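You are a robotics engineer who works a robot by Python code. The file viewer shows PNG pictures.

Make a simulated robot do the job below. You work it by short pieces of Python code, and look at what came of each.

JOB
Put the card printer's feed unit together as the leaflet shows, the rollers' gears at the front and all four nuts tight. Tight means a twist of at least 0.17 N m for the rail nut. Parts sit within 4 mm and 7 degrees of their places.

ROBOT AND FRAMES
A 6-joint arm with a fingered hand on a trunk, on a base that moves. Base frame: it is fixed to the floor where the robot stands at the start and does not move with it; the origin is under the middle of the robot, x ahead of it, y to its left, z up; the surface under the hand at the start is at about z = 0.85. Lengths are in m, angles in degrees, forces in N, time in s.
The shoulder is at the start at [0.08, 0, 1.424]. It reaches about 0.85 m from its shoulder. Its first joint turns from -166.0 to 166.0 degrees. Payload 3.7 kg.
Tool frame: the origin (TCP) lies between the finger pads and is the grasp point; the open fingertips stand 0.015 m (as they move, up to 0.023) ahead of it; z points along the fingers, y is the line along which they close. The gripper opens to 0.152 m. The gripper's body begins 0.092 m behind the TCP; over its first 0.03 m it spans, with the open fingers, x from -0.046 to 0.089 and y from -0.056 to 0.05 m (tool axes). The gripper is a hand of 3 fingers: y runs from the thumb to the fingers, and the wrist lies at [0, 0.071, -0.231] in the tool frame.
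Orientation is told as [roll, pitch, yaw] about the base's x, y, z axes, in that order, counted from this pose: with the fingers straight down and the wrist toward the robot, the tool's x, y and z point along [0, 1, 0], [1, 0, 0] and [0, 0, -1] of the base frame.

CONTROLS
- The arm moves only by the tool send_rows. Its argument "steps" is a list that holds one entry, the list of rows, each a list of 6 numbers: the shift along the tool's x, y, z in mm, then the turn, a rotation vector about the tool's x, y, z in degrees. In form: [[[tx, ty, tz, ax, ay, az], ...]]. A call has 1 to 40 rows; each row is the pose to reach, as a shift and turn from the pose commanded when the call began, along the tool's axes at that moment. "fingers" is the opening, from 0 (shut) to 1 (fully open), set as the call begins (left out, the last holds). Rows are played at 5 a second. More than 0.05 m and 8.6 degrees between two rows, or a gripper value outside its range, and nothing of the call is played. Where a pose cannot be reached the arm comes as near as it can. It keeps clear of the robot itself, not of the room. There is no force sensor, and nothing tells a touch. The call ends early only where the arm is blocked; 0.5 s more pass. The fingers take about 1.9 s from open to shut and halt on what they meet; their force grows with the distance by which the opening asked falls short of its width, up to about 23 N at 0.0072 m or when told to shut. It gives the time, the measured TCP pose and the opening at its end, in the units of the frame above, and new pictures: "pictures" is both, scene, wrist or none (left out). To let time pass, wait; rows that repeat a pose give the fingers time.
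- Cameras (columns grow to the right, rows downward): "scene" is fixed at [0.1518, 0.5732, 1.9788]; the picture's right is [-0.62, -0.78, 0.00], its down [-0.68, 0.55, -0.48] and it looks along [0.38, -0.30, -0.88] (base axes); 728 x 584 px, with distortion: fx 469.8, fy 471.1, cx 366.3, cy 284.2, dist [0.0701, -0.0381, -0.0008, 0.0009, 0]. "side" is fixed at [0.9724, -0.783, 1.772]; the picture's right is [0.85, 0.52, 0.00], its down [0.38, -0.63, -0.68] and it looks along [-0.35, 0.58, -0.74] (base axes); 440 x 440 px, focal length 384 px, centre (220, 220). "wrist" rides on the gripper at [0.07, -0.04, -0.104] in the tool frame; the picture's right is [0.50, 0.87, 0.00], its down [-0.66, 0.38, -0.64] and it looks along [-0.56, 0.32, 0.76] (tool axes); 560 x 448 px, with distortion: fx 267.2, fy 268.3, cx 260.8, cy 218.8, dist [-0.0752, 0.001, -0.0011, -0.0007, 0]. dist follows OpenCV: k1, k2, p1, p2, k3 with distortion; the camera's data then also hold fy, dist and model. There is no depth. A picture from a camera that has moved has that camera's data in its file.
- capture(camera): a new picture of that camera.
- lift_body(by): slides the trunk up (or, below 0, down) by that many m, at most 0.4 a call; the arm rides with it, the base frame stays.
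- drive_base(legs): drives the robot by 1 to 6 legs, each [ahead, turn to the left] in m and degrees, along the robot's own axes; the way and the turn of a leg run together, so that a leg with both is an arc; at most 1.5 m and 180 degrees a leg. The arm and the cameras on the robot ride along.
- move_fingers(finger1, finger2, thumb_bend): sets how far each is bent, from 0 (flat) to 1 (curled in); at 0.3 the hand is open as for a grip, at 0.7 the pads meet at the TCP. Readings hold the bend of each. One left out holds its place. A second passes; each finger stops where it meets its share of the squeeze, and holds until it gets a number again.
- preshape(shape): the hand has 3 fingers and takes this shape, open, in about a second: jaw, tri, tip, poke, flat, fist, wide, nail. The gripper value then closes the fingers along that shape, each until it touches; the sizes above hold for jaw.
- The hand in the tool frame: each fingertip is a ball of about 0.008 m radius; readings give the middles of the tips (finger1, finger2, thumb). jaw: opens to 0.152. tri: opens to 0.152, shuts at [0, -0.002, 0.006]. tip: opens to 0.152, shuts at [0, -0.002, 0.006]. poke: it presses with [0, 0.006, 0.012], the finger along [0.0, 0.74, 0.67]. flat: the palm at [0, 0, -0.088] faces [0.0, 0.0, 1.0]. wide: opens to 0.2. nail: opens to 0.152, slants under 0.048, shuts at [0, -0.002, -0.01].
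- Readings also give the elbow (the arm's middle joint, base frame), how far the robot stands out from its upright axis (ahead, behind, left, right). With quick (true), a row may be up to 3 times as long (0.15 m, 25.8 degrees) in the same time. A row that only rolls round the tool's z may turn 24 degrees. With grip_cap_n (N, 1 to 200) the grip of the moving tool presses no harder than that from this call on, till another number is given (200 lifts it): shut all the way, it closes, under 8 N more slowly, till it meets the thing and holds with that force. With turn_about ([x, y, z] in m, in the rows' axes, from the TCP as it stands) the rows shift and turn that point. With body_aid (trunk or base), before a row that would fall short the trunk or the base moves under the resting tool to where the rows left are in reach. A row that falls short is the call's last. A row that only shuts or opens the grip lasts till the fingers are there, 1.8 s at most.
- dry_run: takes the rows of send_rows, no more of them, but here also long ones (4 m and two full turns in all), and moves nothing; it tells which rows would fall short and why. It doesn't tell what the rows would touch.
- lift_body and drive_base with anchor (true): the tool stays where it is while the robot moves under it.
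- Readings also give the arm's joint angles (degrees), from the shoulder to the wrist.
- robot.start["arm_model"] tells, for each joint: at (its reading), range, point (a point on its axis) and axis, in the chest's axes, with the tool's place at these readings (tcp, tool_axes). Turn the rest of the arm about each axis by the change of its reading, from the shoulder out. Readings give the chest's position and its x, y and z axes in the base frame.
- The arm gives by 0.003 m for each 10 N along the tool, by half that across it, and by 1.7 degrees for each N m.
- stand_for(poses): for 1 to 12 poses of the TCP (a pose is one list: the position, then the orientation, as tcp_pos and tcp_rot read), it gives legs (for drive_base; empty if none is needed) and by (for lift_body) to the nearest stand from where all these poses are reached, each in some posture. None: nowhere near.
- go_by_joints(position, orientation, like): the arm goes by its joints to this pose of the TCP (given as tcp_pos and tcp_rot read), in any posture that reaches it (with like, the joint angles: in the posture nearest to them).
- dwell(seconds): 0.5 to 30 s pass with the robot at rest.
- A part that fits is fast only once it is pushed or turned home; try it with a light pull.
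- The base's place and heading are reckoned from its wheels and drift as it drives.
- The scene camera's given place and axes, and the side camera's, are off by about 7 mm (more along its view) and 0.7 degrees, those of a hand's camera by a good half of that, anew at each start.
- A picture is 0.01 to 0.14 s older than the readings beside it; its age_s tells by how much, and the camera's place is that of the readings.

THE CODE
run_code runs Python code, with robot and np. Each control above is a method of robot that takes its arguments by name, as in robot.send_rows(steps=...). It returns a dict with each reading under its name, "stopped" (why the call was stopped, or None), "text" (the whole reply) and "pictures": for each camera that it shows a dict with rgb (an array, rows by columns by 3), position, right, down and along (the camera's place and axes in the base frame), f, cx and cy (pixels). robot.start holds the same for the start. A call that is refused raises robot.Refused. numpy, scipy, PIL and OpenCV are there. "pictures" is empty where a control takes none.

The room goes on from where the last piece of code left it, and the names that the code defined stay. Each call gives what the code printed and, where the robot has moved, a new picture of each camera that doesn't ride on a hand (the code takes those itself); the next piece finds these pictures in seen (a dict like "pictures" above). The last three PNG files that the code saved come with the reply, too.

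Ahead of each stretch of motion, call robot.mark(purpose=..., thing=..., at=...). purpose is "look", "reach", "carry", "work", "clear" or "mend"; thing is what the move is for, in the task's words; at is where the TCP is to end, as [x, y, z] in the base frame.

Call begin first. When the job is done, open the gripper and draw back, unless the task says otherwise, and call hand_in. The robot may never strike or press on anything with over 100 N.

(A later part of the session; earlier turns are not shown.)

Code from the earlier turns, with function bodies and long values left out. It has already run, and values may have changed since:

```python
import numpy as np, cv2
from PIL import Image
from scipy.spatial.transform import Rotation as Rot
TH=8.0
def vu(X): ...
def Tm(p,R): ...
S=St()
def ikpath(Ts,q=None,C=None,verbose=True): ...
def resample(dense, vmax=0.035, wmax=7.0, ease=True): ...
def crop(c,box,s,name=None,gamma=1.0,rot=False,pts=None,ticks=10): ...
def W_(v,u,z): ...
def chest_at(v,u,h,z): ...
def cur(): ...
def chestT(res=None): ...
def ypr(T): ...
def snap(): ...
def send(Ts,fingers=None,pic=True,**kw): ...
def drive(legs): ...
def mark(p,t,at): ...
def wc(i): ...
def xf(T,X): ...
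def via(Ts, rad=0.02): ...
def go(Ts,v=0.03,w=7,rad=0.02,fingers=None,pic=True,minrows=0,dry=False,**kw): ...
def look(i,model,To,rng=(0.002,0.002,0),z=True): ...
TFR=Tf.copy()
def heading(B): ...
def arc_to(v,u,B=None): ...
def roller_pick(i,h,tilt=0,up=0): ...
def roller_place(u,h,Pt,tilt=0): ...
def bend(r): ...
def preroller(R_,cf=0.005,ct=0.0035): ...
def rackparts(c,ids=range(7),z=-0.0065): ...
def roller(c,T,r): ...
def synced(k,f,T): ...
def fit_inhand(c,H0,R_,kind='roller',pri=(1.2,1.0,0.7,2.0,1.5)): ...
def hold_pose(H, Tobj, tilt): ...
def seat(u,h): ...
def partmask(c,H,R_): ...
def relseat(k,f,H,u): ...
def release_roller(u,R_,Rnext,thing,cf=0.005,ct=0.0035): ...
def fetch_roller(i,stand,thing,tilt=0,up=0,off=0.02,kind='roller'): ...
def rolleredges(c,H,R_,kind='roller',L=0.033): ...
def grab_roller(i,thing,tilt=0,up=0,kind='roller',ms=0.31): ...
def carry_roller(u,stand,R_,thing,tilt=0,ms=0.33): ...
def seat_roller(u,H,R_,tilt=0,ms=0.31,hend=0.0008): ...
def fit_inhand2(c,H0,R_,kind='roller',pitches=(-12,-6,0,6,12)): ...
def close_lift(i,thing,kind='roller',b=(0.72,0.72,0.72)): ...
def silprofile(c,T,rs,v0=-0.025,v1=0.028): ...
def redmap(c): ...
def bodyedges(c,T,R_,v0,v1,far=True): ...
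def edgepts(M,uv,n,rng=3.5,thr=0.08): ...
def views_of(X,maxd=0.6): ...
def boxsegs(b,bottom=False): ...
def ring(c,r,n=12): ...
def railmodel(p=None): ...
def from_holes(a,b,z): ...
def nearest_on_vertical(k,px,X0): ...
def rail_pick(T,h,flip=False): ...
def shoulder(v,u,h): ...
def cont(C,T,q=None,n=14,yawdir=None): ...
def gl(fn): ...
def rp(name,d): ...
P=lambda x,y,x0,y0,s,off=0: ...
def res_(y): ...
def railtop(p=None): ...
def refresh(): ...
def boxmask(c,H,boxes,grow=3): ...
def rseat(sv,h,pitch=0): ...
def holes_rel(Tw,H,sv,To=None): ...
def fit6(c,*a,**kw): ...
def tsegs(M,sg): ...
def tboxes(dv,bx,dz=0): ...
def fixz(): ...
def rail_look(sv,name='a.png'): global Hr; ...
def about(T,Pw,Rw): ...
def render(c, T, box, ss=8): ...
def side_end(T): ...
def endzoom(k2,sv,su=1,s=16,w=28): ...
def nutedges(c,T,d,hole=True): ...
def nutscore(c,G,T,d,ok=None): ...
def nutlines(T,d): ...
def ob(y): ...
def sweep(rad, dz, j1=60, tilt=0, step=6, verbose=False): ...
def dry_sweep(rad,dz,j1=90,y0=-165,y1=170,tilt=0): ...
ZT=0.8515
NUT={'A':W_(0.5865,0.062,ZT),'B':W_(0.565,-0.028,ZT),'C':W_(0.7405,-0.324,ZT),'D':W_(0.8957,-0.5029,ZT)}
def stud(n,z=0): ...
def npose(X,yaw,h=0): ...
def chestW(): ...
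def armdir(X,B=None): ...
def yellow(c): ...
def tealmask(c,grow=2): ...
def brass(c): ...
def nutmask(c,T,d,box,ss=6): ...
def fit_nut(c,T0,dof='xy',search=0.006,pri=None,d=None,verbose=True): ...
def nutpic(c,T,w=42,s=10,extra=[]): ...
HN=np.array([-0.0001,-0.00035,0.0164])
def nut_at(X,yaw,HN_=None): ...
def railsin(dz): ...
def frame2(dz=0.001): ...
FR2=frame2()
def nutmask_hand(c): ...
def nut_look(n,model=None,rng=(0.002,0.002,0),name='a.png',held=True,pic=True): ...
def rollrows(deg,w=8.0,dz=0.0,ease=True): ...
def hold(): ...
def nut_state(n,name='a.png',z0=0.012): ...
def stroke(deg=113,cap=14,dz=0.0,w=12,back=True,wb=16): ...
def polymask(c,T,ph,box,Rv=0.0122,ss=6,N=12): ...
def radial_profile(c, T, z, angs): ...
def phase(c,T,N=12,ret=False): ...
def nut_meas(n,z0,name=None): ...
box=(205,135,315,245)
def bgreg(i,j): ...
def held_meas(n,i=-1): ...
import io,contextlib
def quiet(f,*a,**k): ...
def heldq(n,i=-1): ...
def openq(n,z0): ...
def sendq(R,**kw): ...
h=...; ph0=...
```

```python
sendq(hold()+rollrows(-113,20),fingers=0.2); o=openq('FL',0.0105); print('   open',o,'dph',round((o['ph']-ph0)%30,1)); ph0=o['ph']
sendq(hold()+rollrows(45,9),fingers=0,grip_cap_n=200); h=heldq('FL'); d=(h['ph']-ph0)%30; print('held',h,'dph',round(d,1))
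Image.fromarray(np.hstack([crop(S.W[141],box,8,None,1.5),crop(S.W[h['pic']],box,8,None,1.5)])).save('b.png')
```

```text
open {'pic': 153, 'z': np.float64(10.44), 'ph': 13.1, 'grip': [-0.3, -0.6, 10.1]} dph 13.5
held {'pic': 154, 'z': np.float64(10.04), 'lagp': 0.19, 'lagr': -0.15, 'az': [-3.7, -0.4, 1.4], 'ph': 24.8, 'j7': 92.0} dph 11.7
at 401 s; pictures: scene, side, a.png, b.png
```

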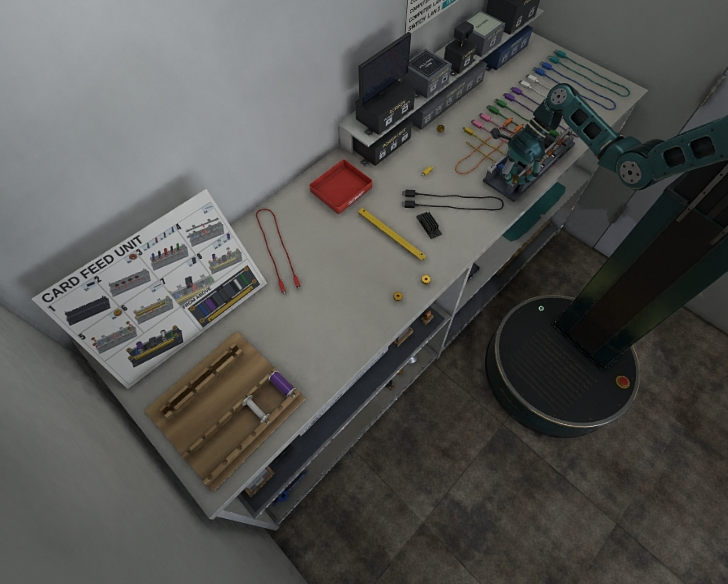

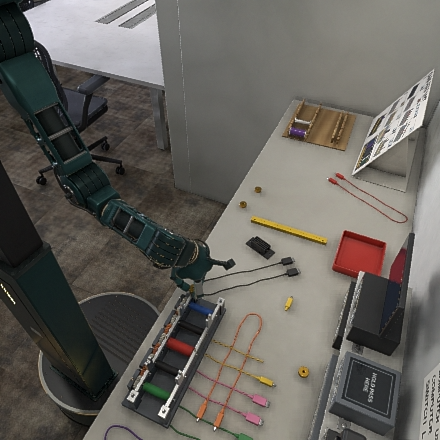

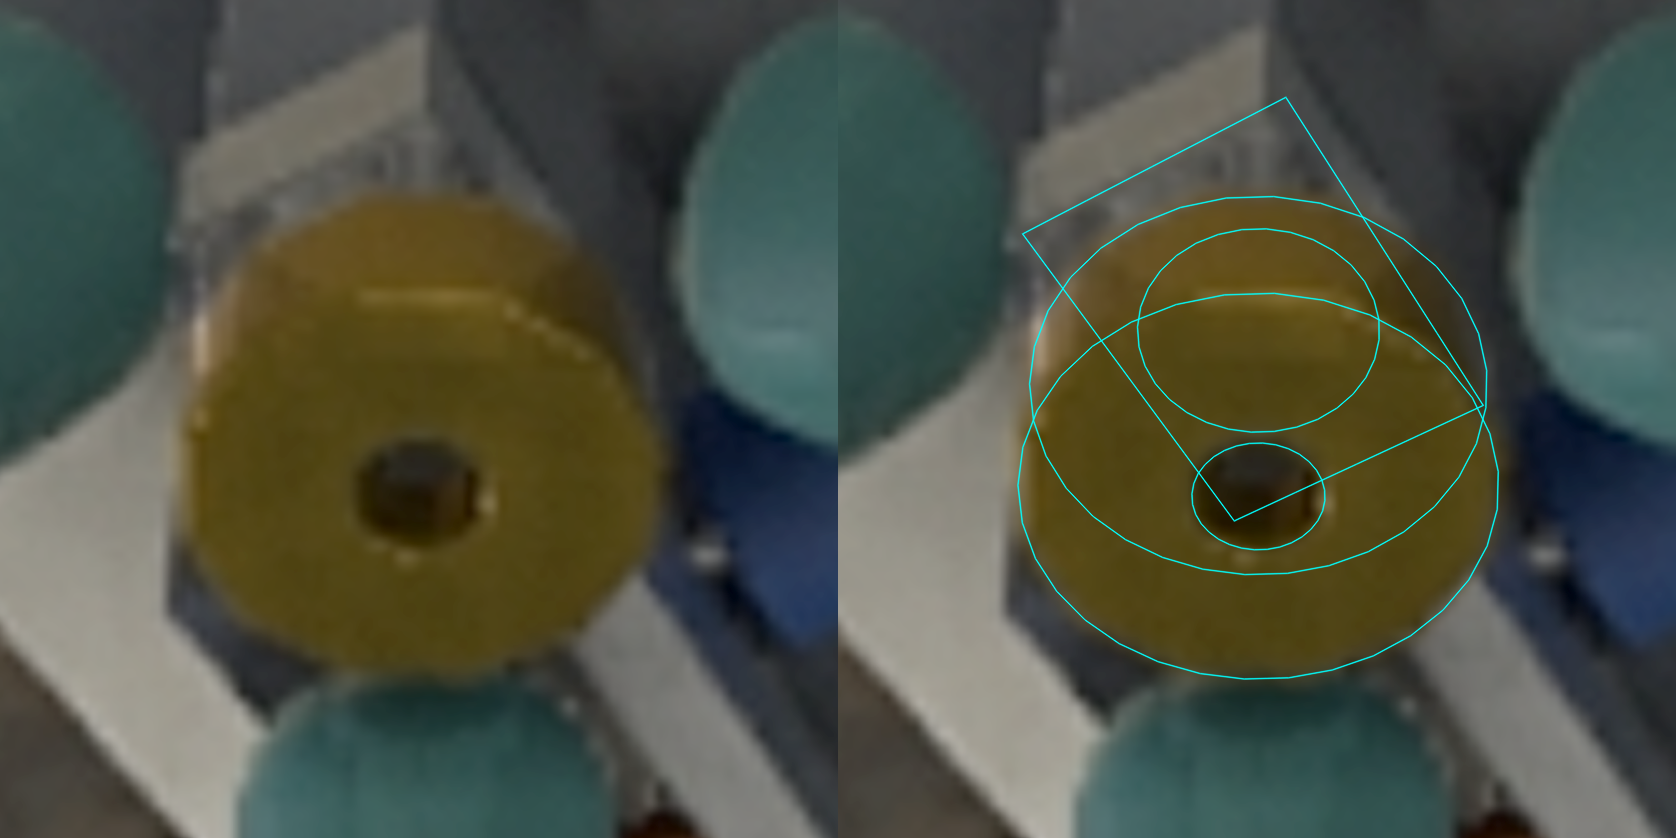

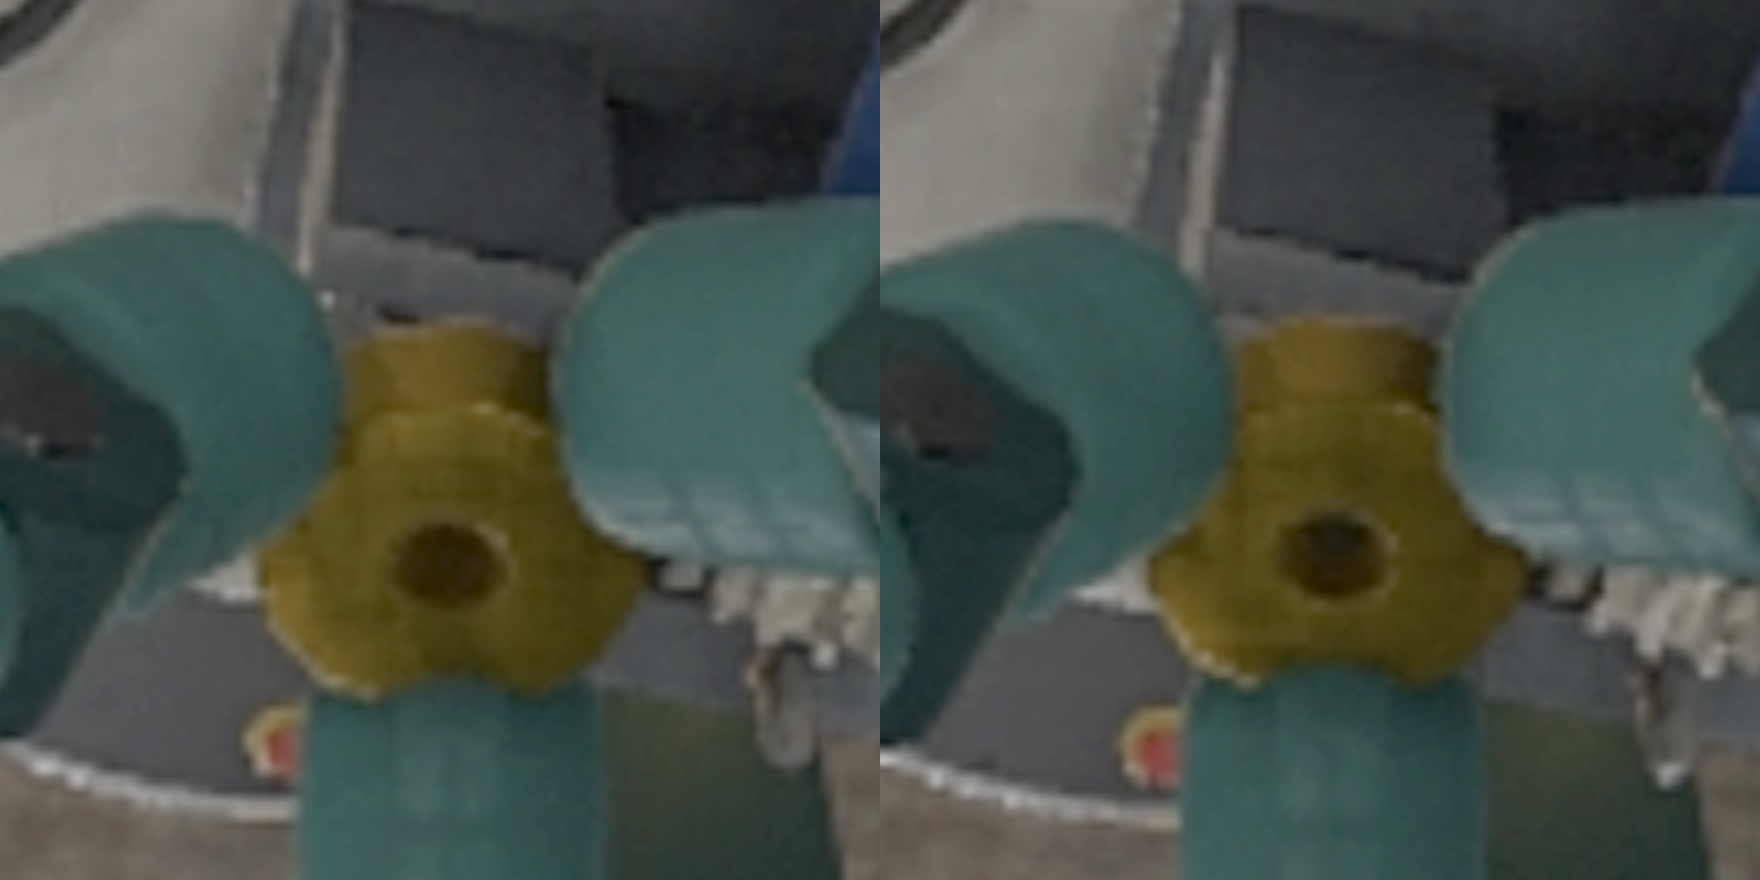

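```python
ph1=h['ph']
sendq(rollrows(68,10)); h=heldq('FL'); print('held',h,'dph from open',round((h['ph']-ph0)%30,1),'from mid',round((h['ph']-ph1)%30,1))
Image.fromarray(np.hstack([crop(S.W[152],box,8,None,1.5),crop(S.W[h['pic']],box,8,None,1.5)])).save('b.png')
```

```text
held {'pic': 155, 'z': np.float64(8.11), 'lagp': -0.22, 'lagr': -0.08, 'az': [-3.7, -0.4, 1.4], 'ph': 17.1, 'j7': 161.7} dph from open 4.0 from mid 22.3
at 403 s; pictures: scene, side, b.png
```

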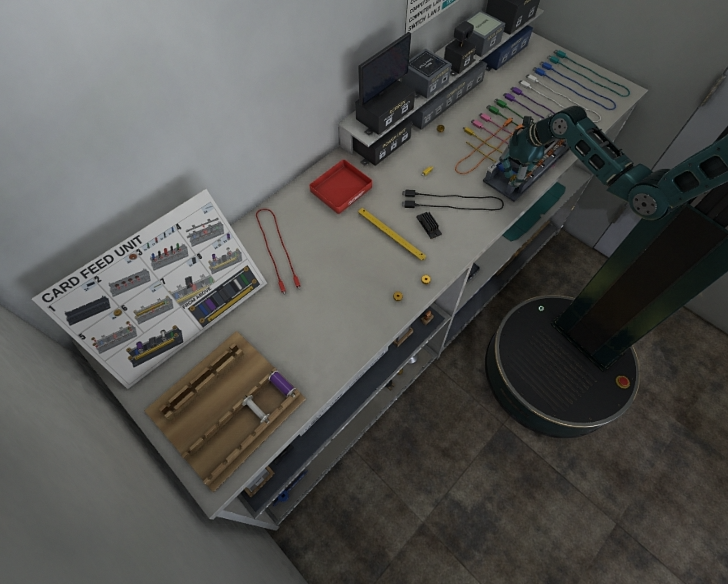

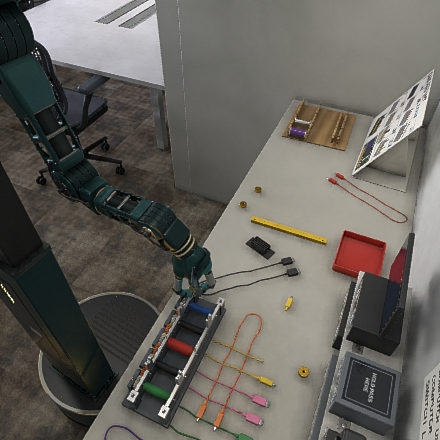

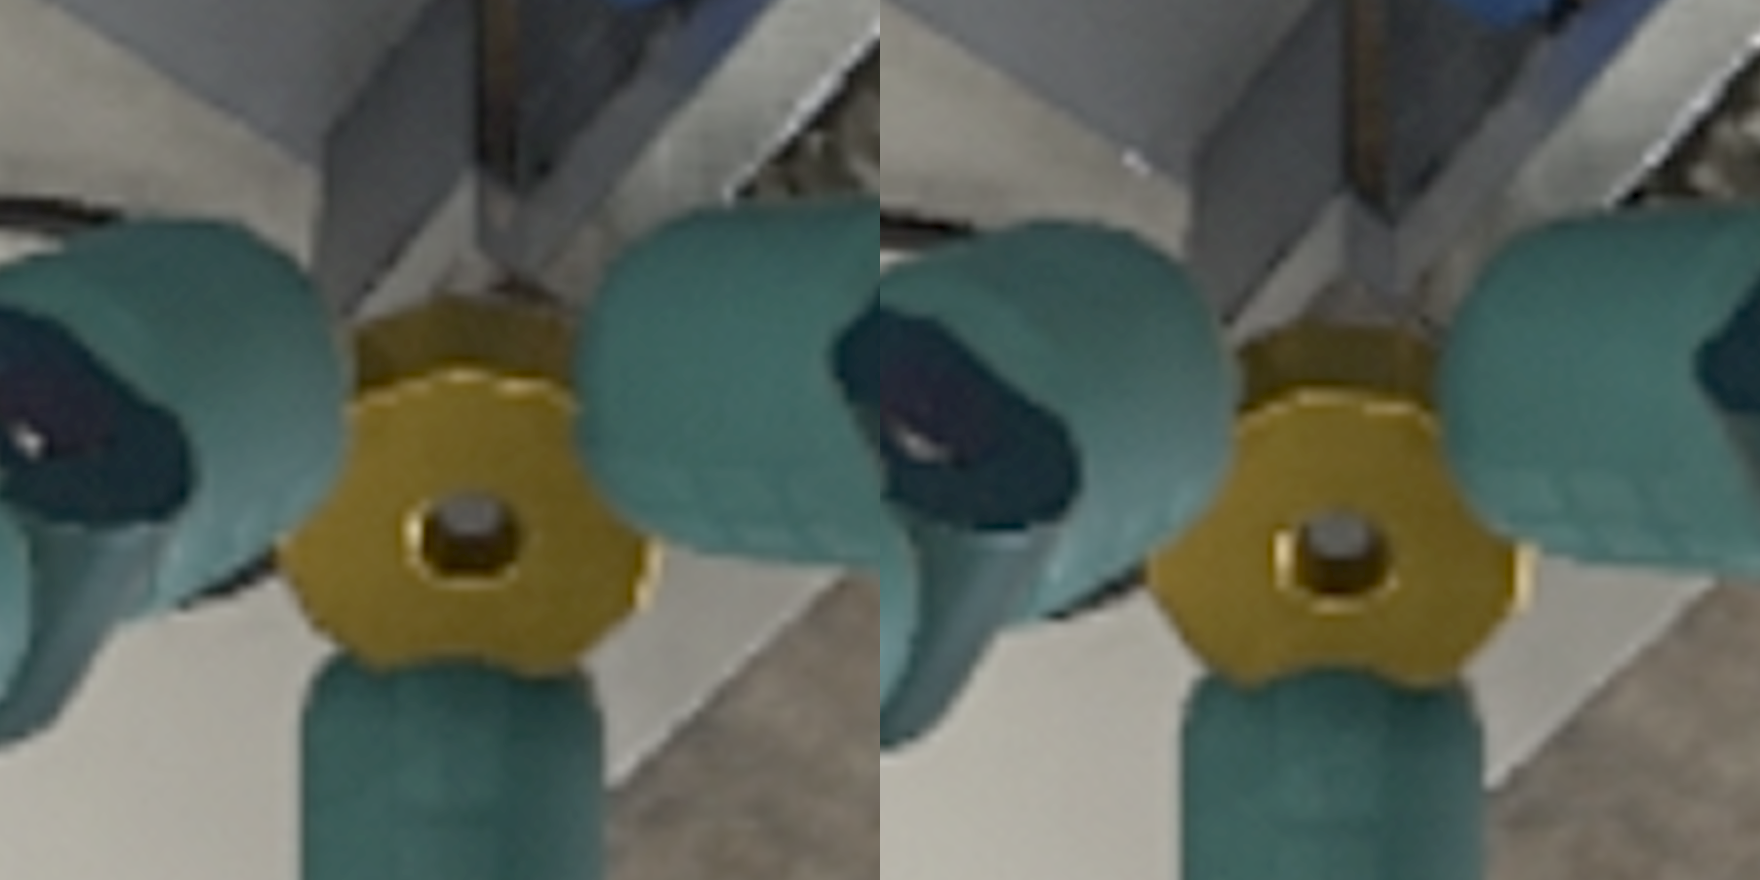

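```python
sendq(hold()+rollrows(-113,20),fingers=0.2); o=openq('FL',0.0102); print('   open',o,'dph',round((o['ph']-ph0)%30,1)); ph0=o['ph']
for s in range(3):
    sendq(hold()+rollrows(110,16,0.0001),fingers=0,grip_cap_n=200); h=heldq('FL'); d=(h['ph']-ph0)%30; print('held',h,'dph',round(d,1))
    if h['lagp']>0.45 or not 4<d<17: break
    sendq(hold()+rollrows(-110,20),fingers=0.2); o=openq('FL',0.0098); print('   open',o,'dph',round((o['ph']-ph0)%30,1)); d=(o['ph']-ph0)%30; ph0=o['ph']
    if not 6<d<18: break
Image.fromarray(np.hstack([crop(S.W[155],box,8,None,1.5),crop(S.W[h['pic']],box,8,None,1.5)])).save('b.png')
```

```text
open {'pic': 156, 'z': np.float64(9.89), 'ph': 18.2, 'grip': [-1.2, -1.3, 10.0]} dph 5.1
held {'pic': 157, 'z': np.float64(8.89), 'lagp': 0.61, 'lagr': 0.29, 'az': [1.5, 0.7, -1.1], 'ph': 11.4, 'j7': 157.0} dph 23.2
at 409 s; pictures: scene, side, a.png, b.png
```

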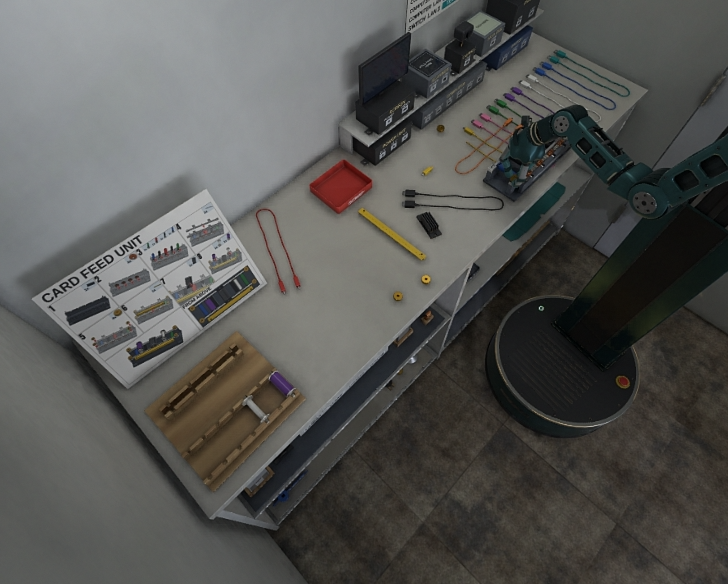

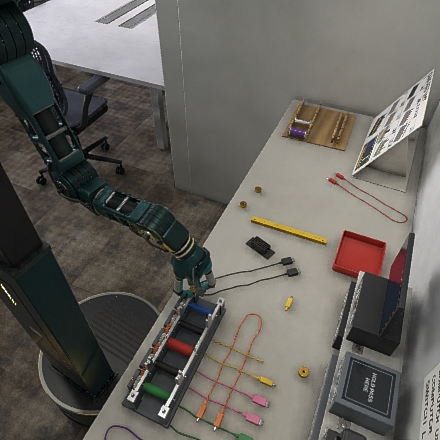

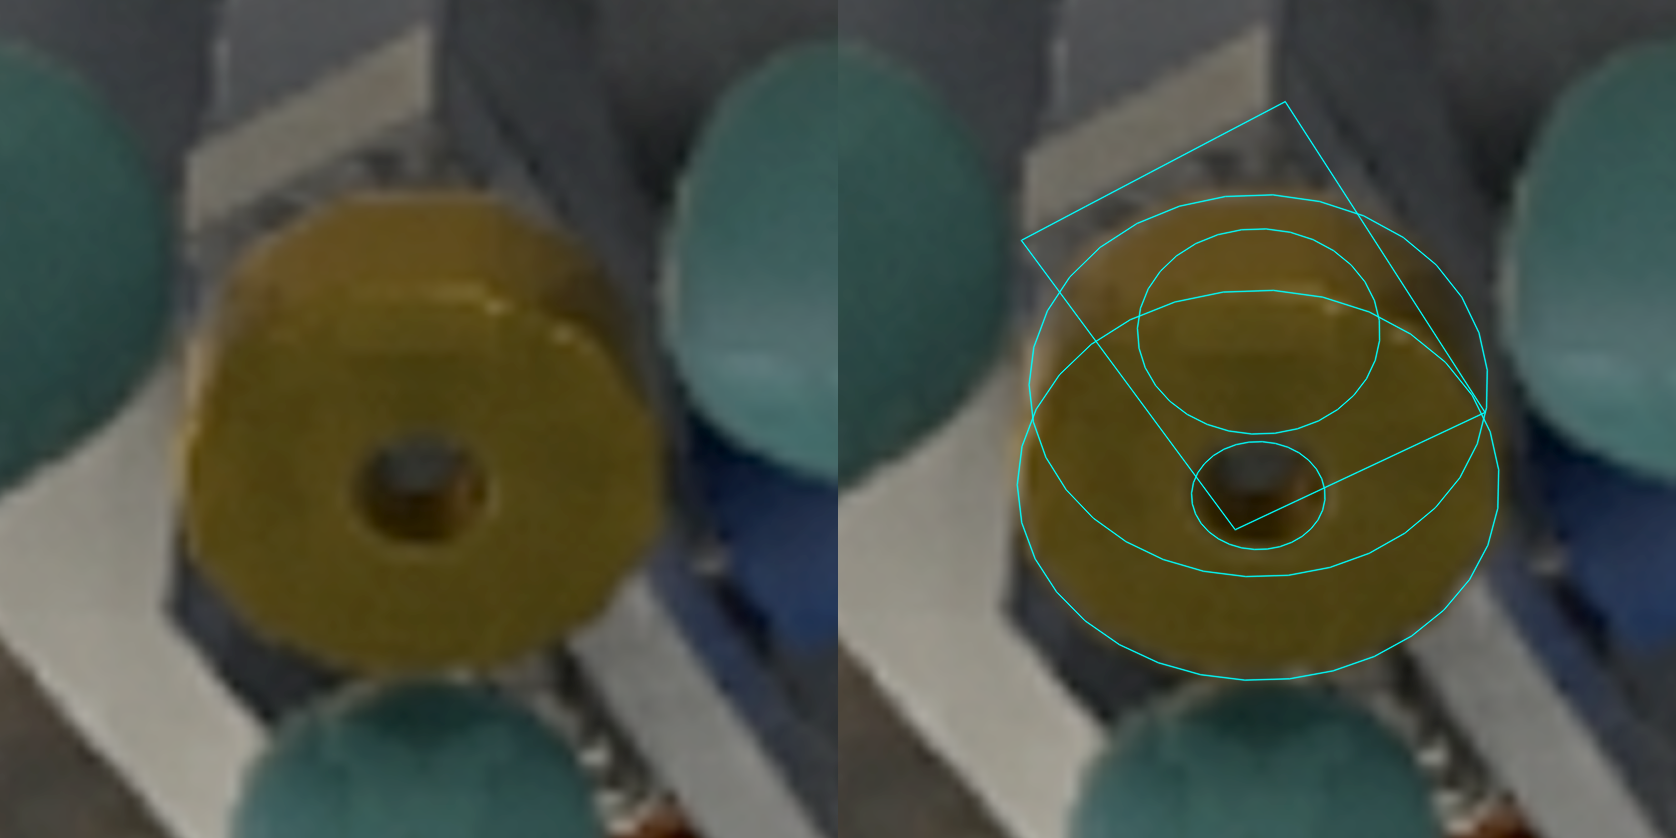

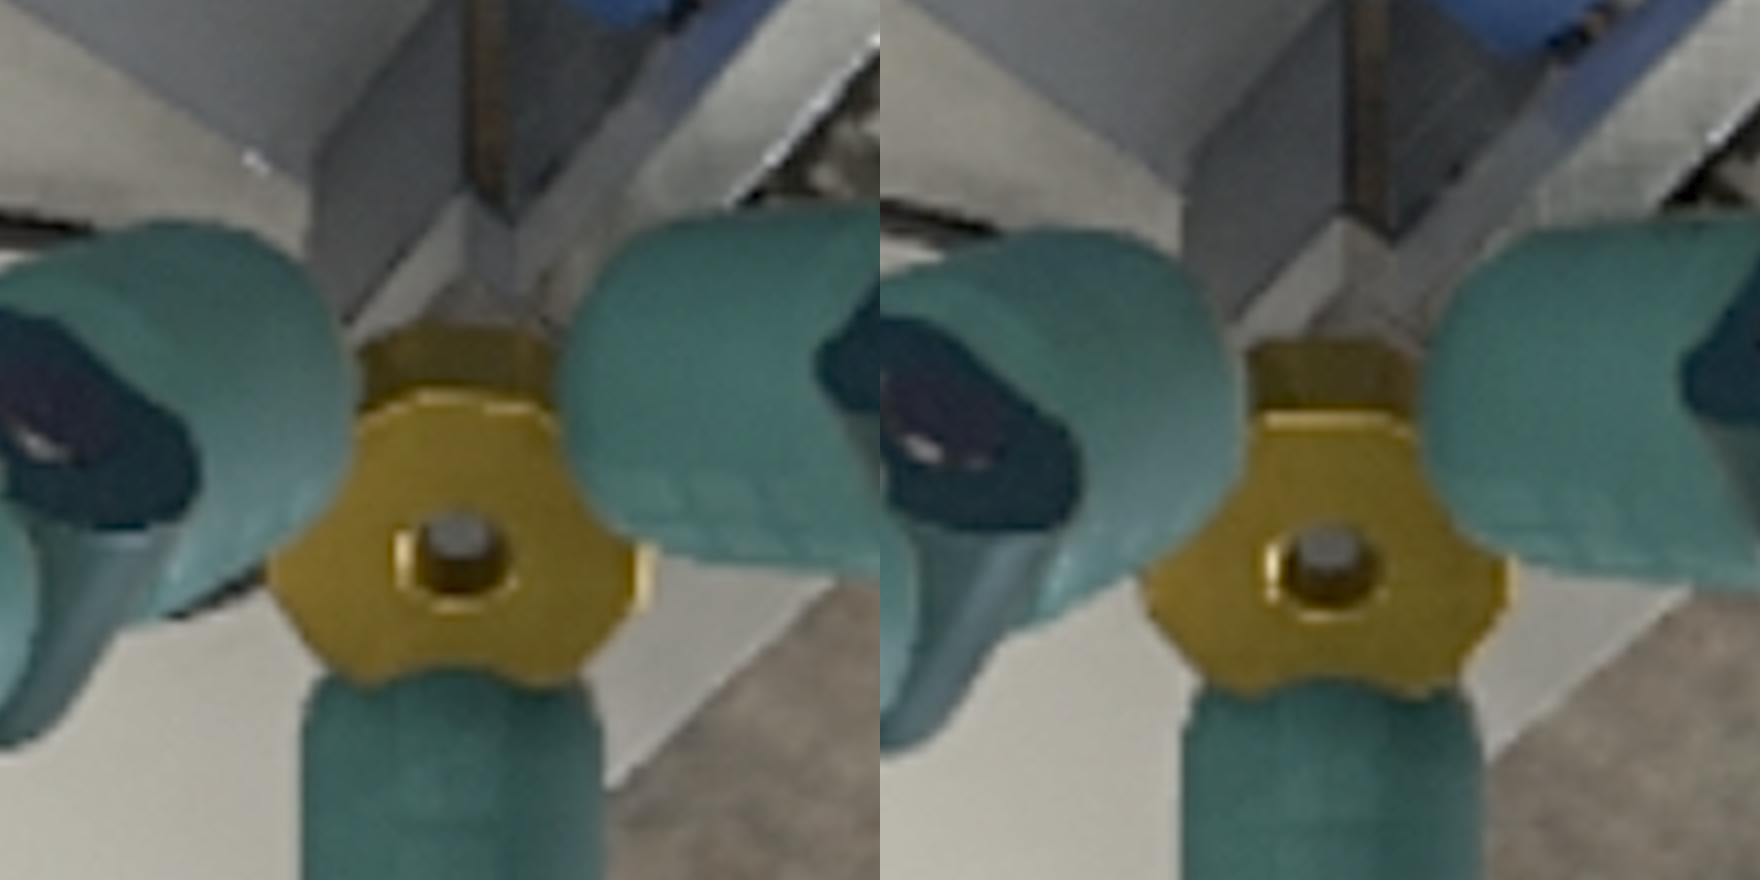

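```python
ph1=h['ph']
sendq(hold()+rollrows(-45,16),fingers=0.2); o=openq('FL',0.0095); print('open',o)
sendq(hold()+rollrows(45,9),fingers=0,grip_cap_n=200); h=heldq('FL'); print('held',h,'dph',round((h['ph']-ph1+15)%30-15,1))
Image.fromarray(np.hstack([crop(S.W[157],box,8,None,1.5),crop(S.W[h['pic']],box,8,None,1.5)])).save('b.png')
```

```text
open {'pic': 158, 'z': np.float64(9.58), 'ph': 26.6, 'grip': [-0.0, 0.4, 9.9]}
held {'pic': 159, 'z': np.float64(9.19), 'lagp': 0.72, 'lagr': 0.39, 'az': [0.5, -2.2, -2.2], 'ph': 10.7, 'j7': 156.9} dph -0.7
at 413 s; pictures: scene, side, a.png, b.png
```

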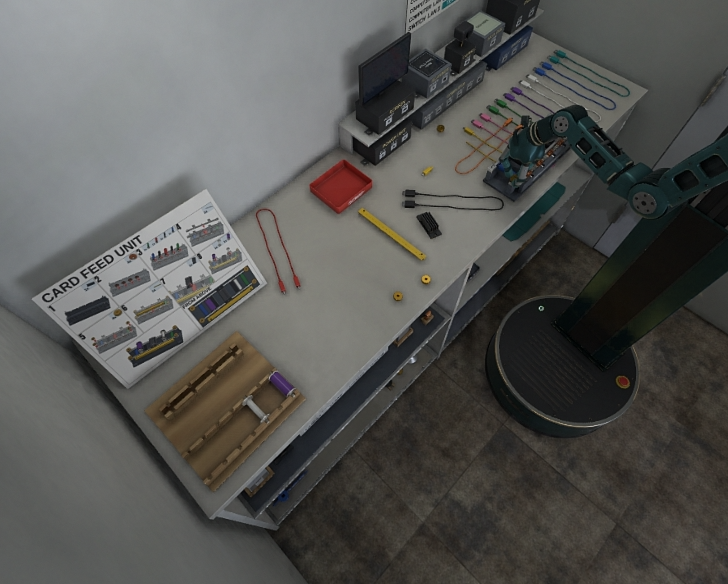

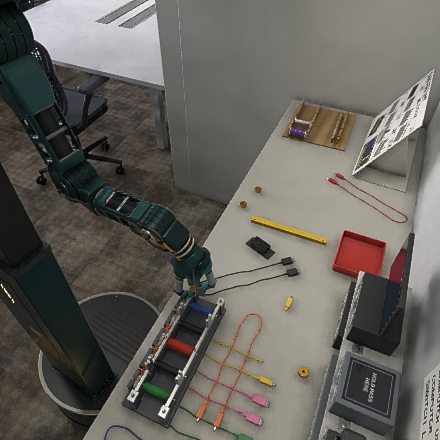

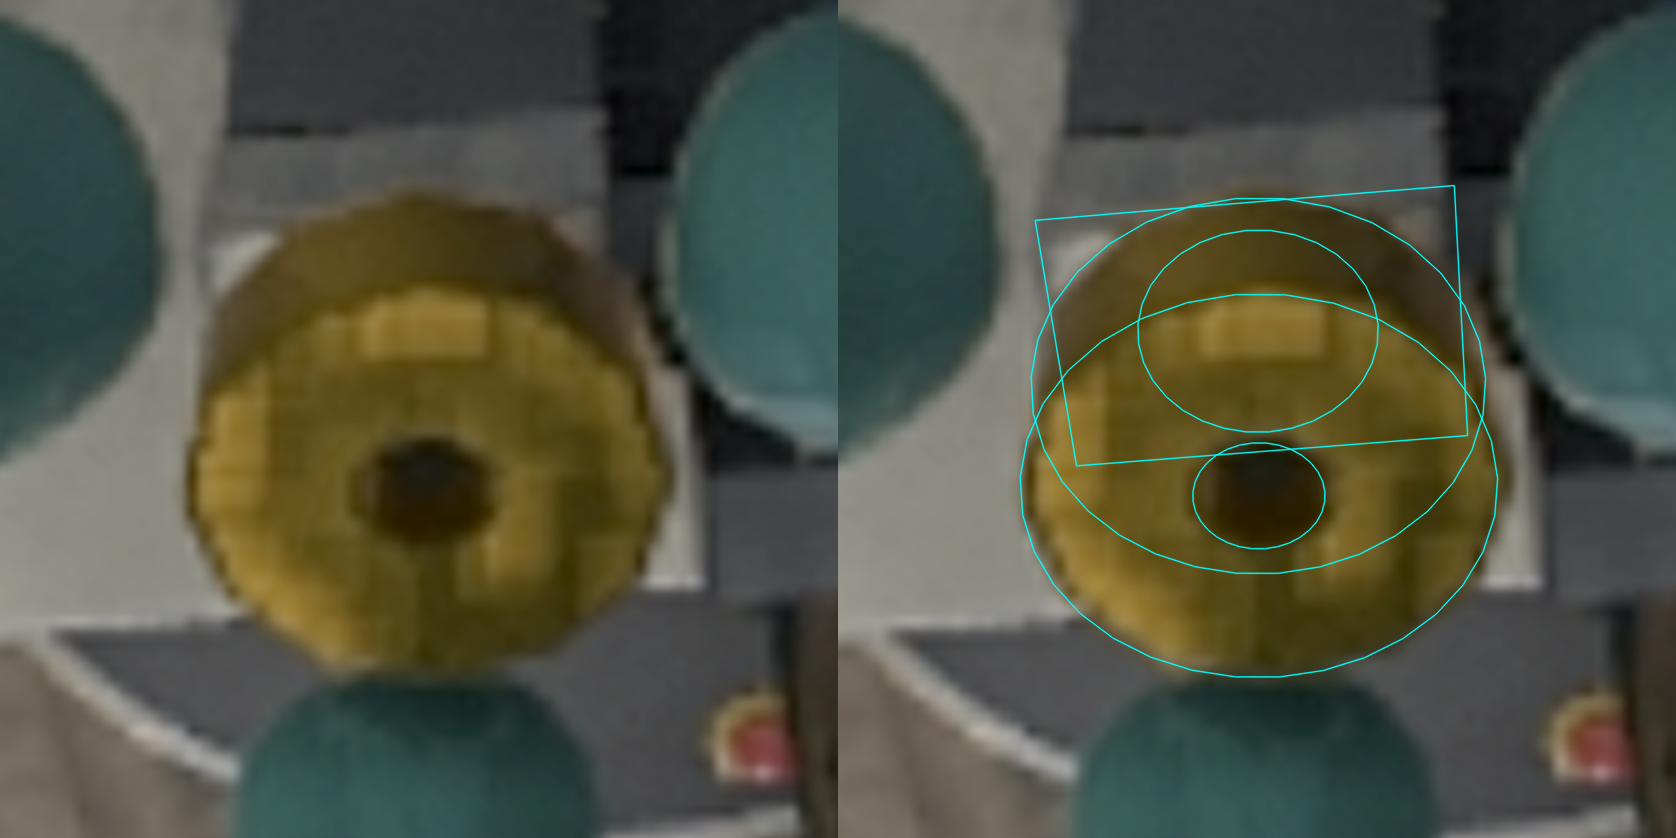

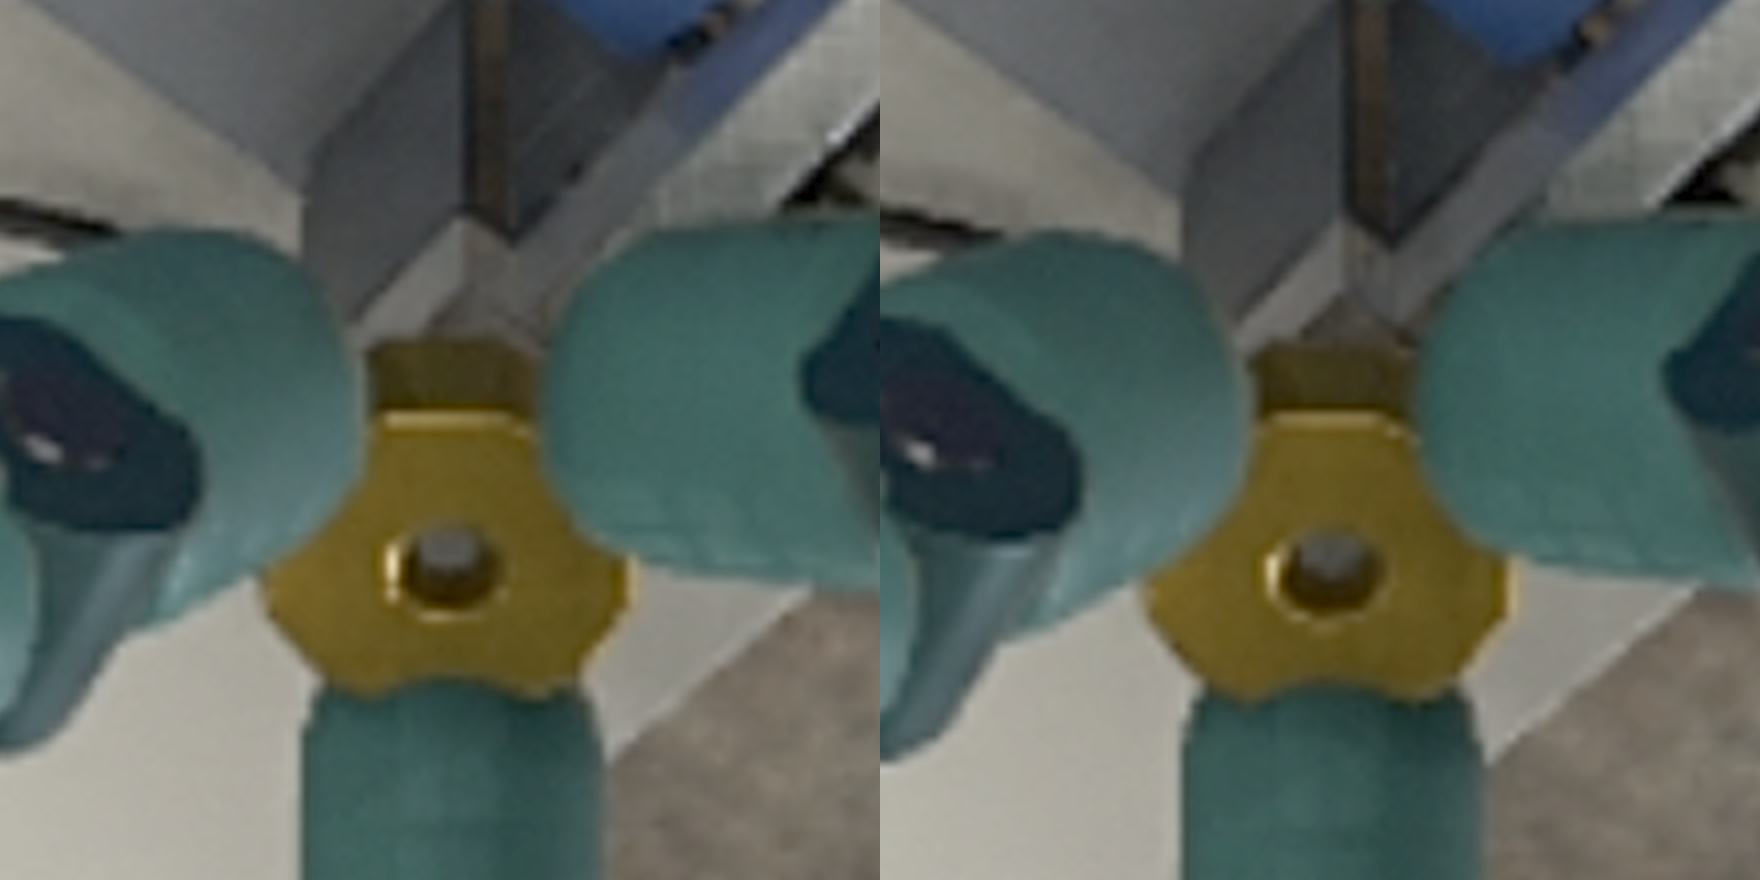

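```python
print(NUT)
XB=W_(0.565,-0.028,ZT+0.0105)
for zc in (1.4775,1.44,1.40,1.36):
    for vs in (0.14,0.18,0.2):
        C=chest_at(vs,-0.108,90,zc); out=[]
        for y in (-170,-150,-130,-110,-90):
            r=cont(C,npose(XB,y)); out.append((y,r[1]<1e-3))
        print(zc,vs,out,cont(C,npose(XB,-130)))
```

```text
{'A': array([0.57216349, 0.14302164, 0.8515    ]), 'B': array([0.56339831, 0.0509053 , 0.8515    ]), 'C': array([ 0.77838559, -0.21778917,  0.8515    ]), 'D': array([ 0.95697326, -0.37334847,  0.8515    ])}
1.4775 0.14 [(-170, True), (-150, True), (-130, True), (-110, True), (-90, True)] ([98, 16, 69, 37, -66, 112], 0.0)
1.4775 0.18 [(-170, True), (-150, True), (-130, True), (-110, True), (-90, True)] ([99, 8, 79, 36, -69, 113], 0.0)
1.4775 0.2 [(-170, True), (-150, True), (-130, True), (-110, True), (-90, True)] ([100, 5, 84, 36, -70, 113], 0.0)
1.44 0.14 [(-170, True), (-150, True), (-130, True), (-110, True), (-90, True)] ([98, 15, 79, 35, -73, 117], 0.0)
1.44 0.18 [(-170, True), (-150, True), (-130, True), (-110, True), (-90, True)] ([99, 8, 88, 35, -76, 118], 0.0)
1.44 0.2 [(-170, True), (-150, True), (-130, True), (-110, True), (-90, True)] ([100, 4, 93, 35, -77, 118], 0.0)
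1.4 0.14 [(-170, True), (-150, True), (-130, True), (-110, True), (-90, True)] ([98, 15, 87, 34, -80, 122], 0.0)
1.4 0.18 [(-170, True), (-150, True), (-130, True), (-110, True), (-90, True)] ([99, 8, 97, 34, -83, 123], 0.0)
1.4 0.2 [(-170, True), (-150, True), (-130, True), (-110, True), (-90, True)] ([100, 5, 101, 34, -84, 123], 0.0)
1.36 0.14 [(-170, True), (-150, True), (-130, True), (-110, True), (-90, True)] ([98, 16, 95, 33, -87, 127], 0.0)
1.36 0.18 [(-170, True), (-150, True), (-130, True), (-110, True), (-90, True)] ([99, 9, 104, 33, -90, 128], 0.0)
1.36 0.2 [(-170, True), (-150, True), (-130, True), (-110, True), (-90, True)] ([100, 6, 108, 34, -91, 128], 0.0)
at 413 s; pictures: none, as the robot has not moved
```

```python
def leave_and_travel(Th,stand,thing_from,thing_to,at_end,up=0.028,fingers=0.225,w=8.0):
    leg,Bn=arc_to(*stand); print('leg',np.round(leg,3),'heading',round(heading(Bn)-TH,1))
    T1=cur(); T1[2,3]+=up; T2=S.B@np.linalg.inv(Bn)@Th; print('pre-drive pose',vu(T2[:3,3]),ypr(T2))
    R=hold()+resample(via([T1,T2],0.008),0.03,w); qs,e=ikpath(R); assert e<1e-3
    mark('clear',thing_from,T2[:3,3]); send(R,fingers=fingers,pic=False)
    mark('reach',thing_to,at_end); drive([leg]); return snap()
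XB=NUT['B']+[0,0,0.0105]
Th=npose(XB,-130,0.088)
leg,Bn=arc_to(0.16,-0.108); T2=S.B@np.linalg.inv(Bn)@Th; print(vu(T2[:3,3]),ypr(T2),cont(chestT(),T2))
c=leave_and_travel(Th,(0.16,-0.108),'rail nut','rail nut',npose(XB,-130)[:3,3])
k=wc(-1); Tn=fit_nut(k,Tm(NUT['B'],np.eye(3)),'xy',search=0.014); print(vu(Tn[:3,3]))
Image.fromarray(nutpic(k,Tn)).save('a.png')
```

```text
[ 0.5489 -0.43    0.9562] [   0.      0.   -138.61] ([99, 12, 94, 34, -83, 124], 0.0)
leg [0.342 8.614] heading 90.4
pre-drive pose [ 0.5489 -0.43    0.9562] [   0.      0.   -138.61]
ik worst 0.0000 min [ 93.  11.  89.  14. -83. 124.] max [ 99.  12.  95.  34. -62. 159.] end [ 99.  12.  94.  34. -83. 124.]
t 415.9 stop None open 0.0333 bend [0.61, 0.61, 0.61] q [99.0, 11.3, 0.0, 94.7, 33.6, -83.2, 124.2] trunk [-0.838, 0.002]
t 418.7 stop None open 0.0333 bend [0.61, 0.61, 0.61] q [99.1, 11.3, 0.0, 94.6, 33.6, -83.1, 124.3] trunk [-0.838, 0.002]
base [ 0.1611 -0.1023  0.    ] 90.21 [0.161, -0.0292, 99.7]
pic 160 cmd [ 0.5663 -0.0234  0.9562] [   0.      0.   -130.15] | cam [-0.6, -0.7, 1.1] [-0.23, 0.01, -0.26] fk [-0.8, -0.3, 1.5] [-0.41, -0.09, -0.35] tcp [-0.9, 0.0, 2.1]
nut xy [-1.32 -2.69] sil 5.5 edge 0.511
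[ 0.5633 -0.0305  0.8515]
at 419 s; pictures: scene, side, a.png
```

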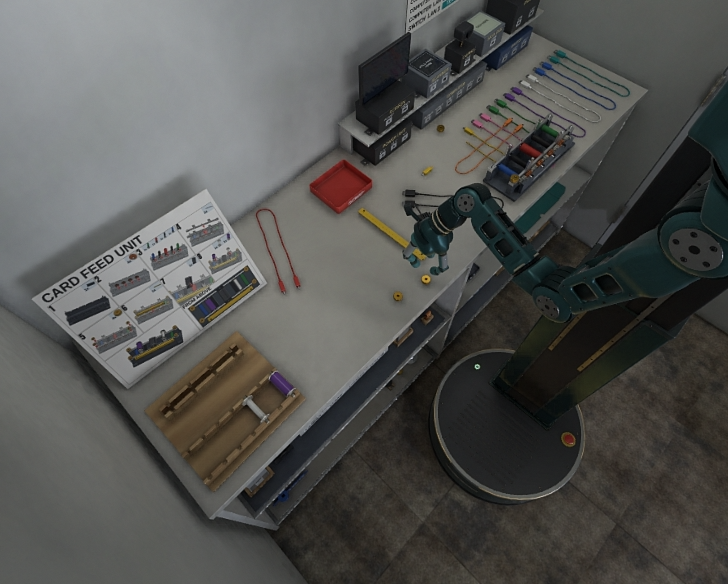

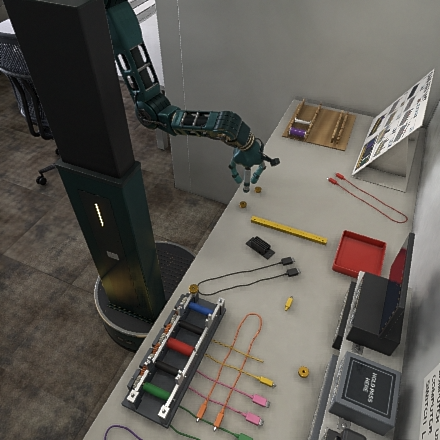

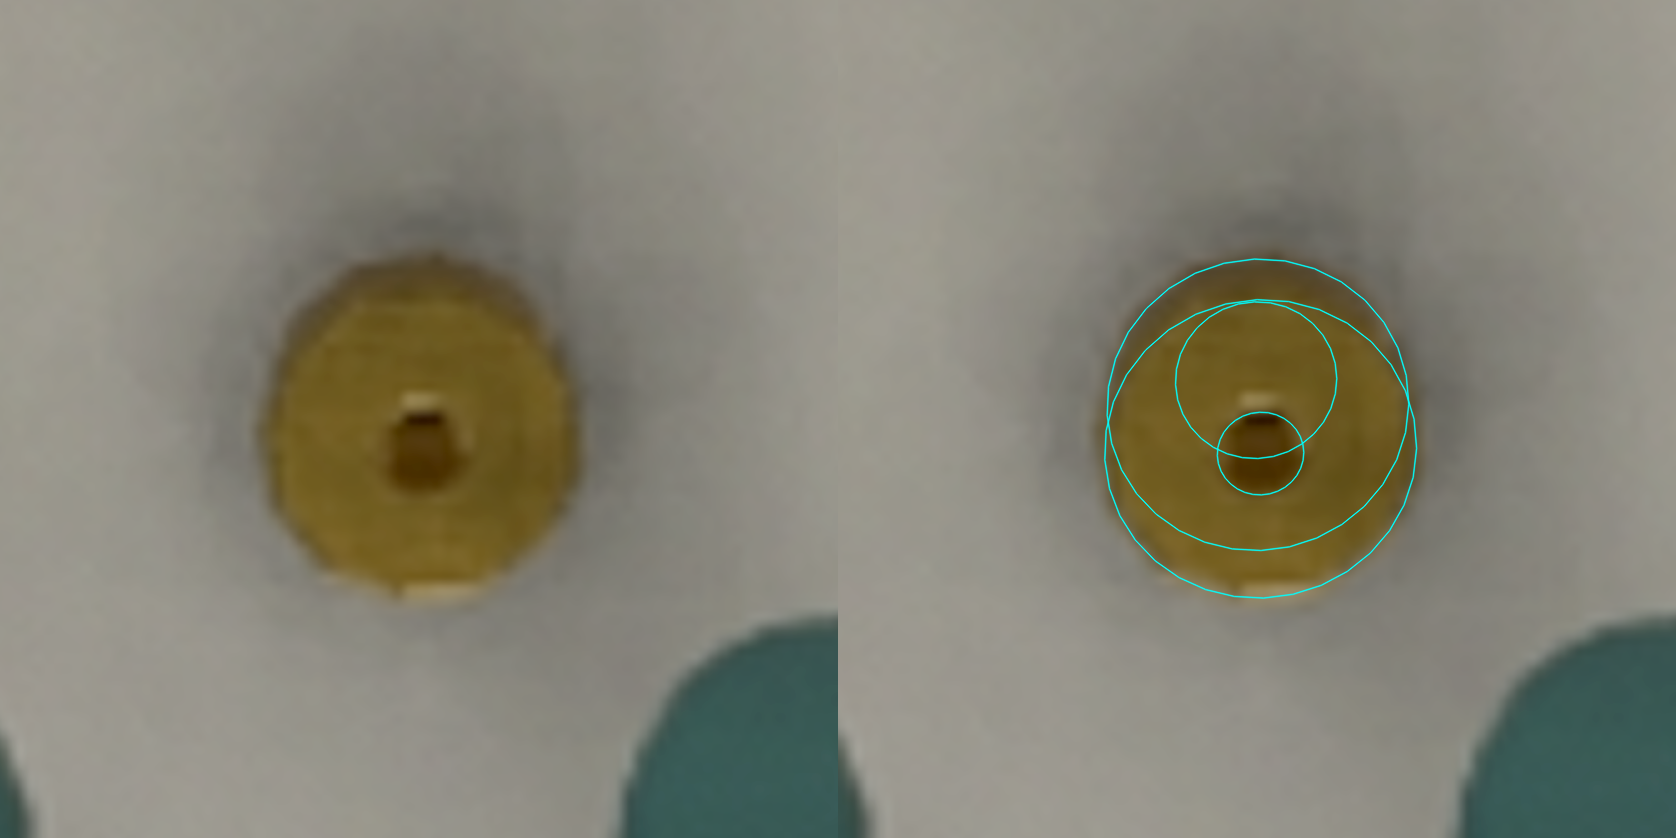

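```python
XN=Tn[:3,3].copy(); Tg=npose(XN,-130,0.0100)
mark('reach','rail nut',Tg[:3,3])
c=go([npose(XN,-130,0.04),Tg],v=0.025)
k=wc(-1); T2=fit_nut(k,Tn,'xy',search=0.004); print('nut in tool',np.round(xf(np.linalg.inv(k['Tw']),T2[:3,3])*1e3,1),S.last['fingertips'])
Image.fromarray(nutpic(k,T2,w=55,s=8)).save('a.png')
```

```text
ik worst 0.0000 min [ 99.  11.  74.  34. -81. 112.] max [100.  12.  92.  37. -68. 123.] end [100.  12.  74.  37. -68. 112.]
t 420.1 stop None open 0.0333 bend [0.61, 0.61, 0.61] q [100.3, 11.5, 0.0, 75.0, 36.9, -68.0, 111.8] trunk [-0.838, 0.002]
pic 161 cmd [ 0.5633 -0.0305  0.8677] [   0.    0. -130.] | cam [-1.0, -0.2, 0.8] [-0.26, -0.14, -0.61] fk [-0.9, -0.5, 1.4] [-0.3, -0.12, -0.47] tcp [-1.3, -0.3, 2.4]
nut xy [0.18 0.82] sil 12.3 edge 0.468
nut in tool [-0.9 -1.1 16.9] [[0.0218, 0.0129, 0.0065], [-0.0219, 0.0126, 0.0076], [-0.0001, -0.0242, 0.0065]]
at 420 s; pictures: scene, side, a.png
```

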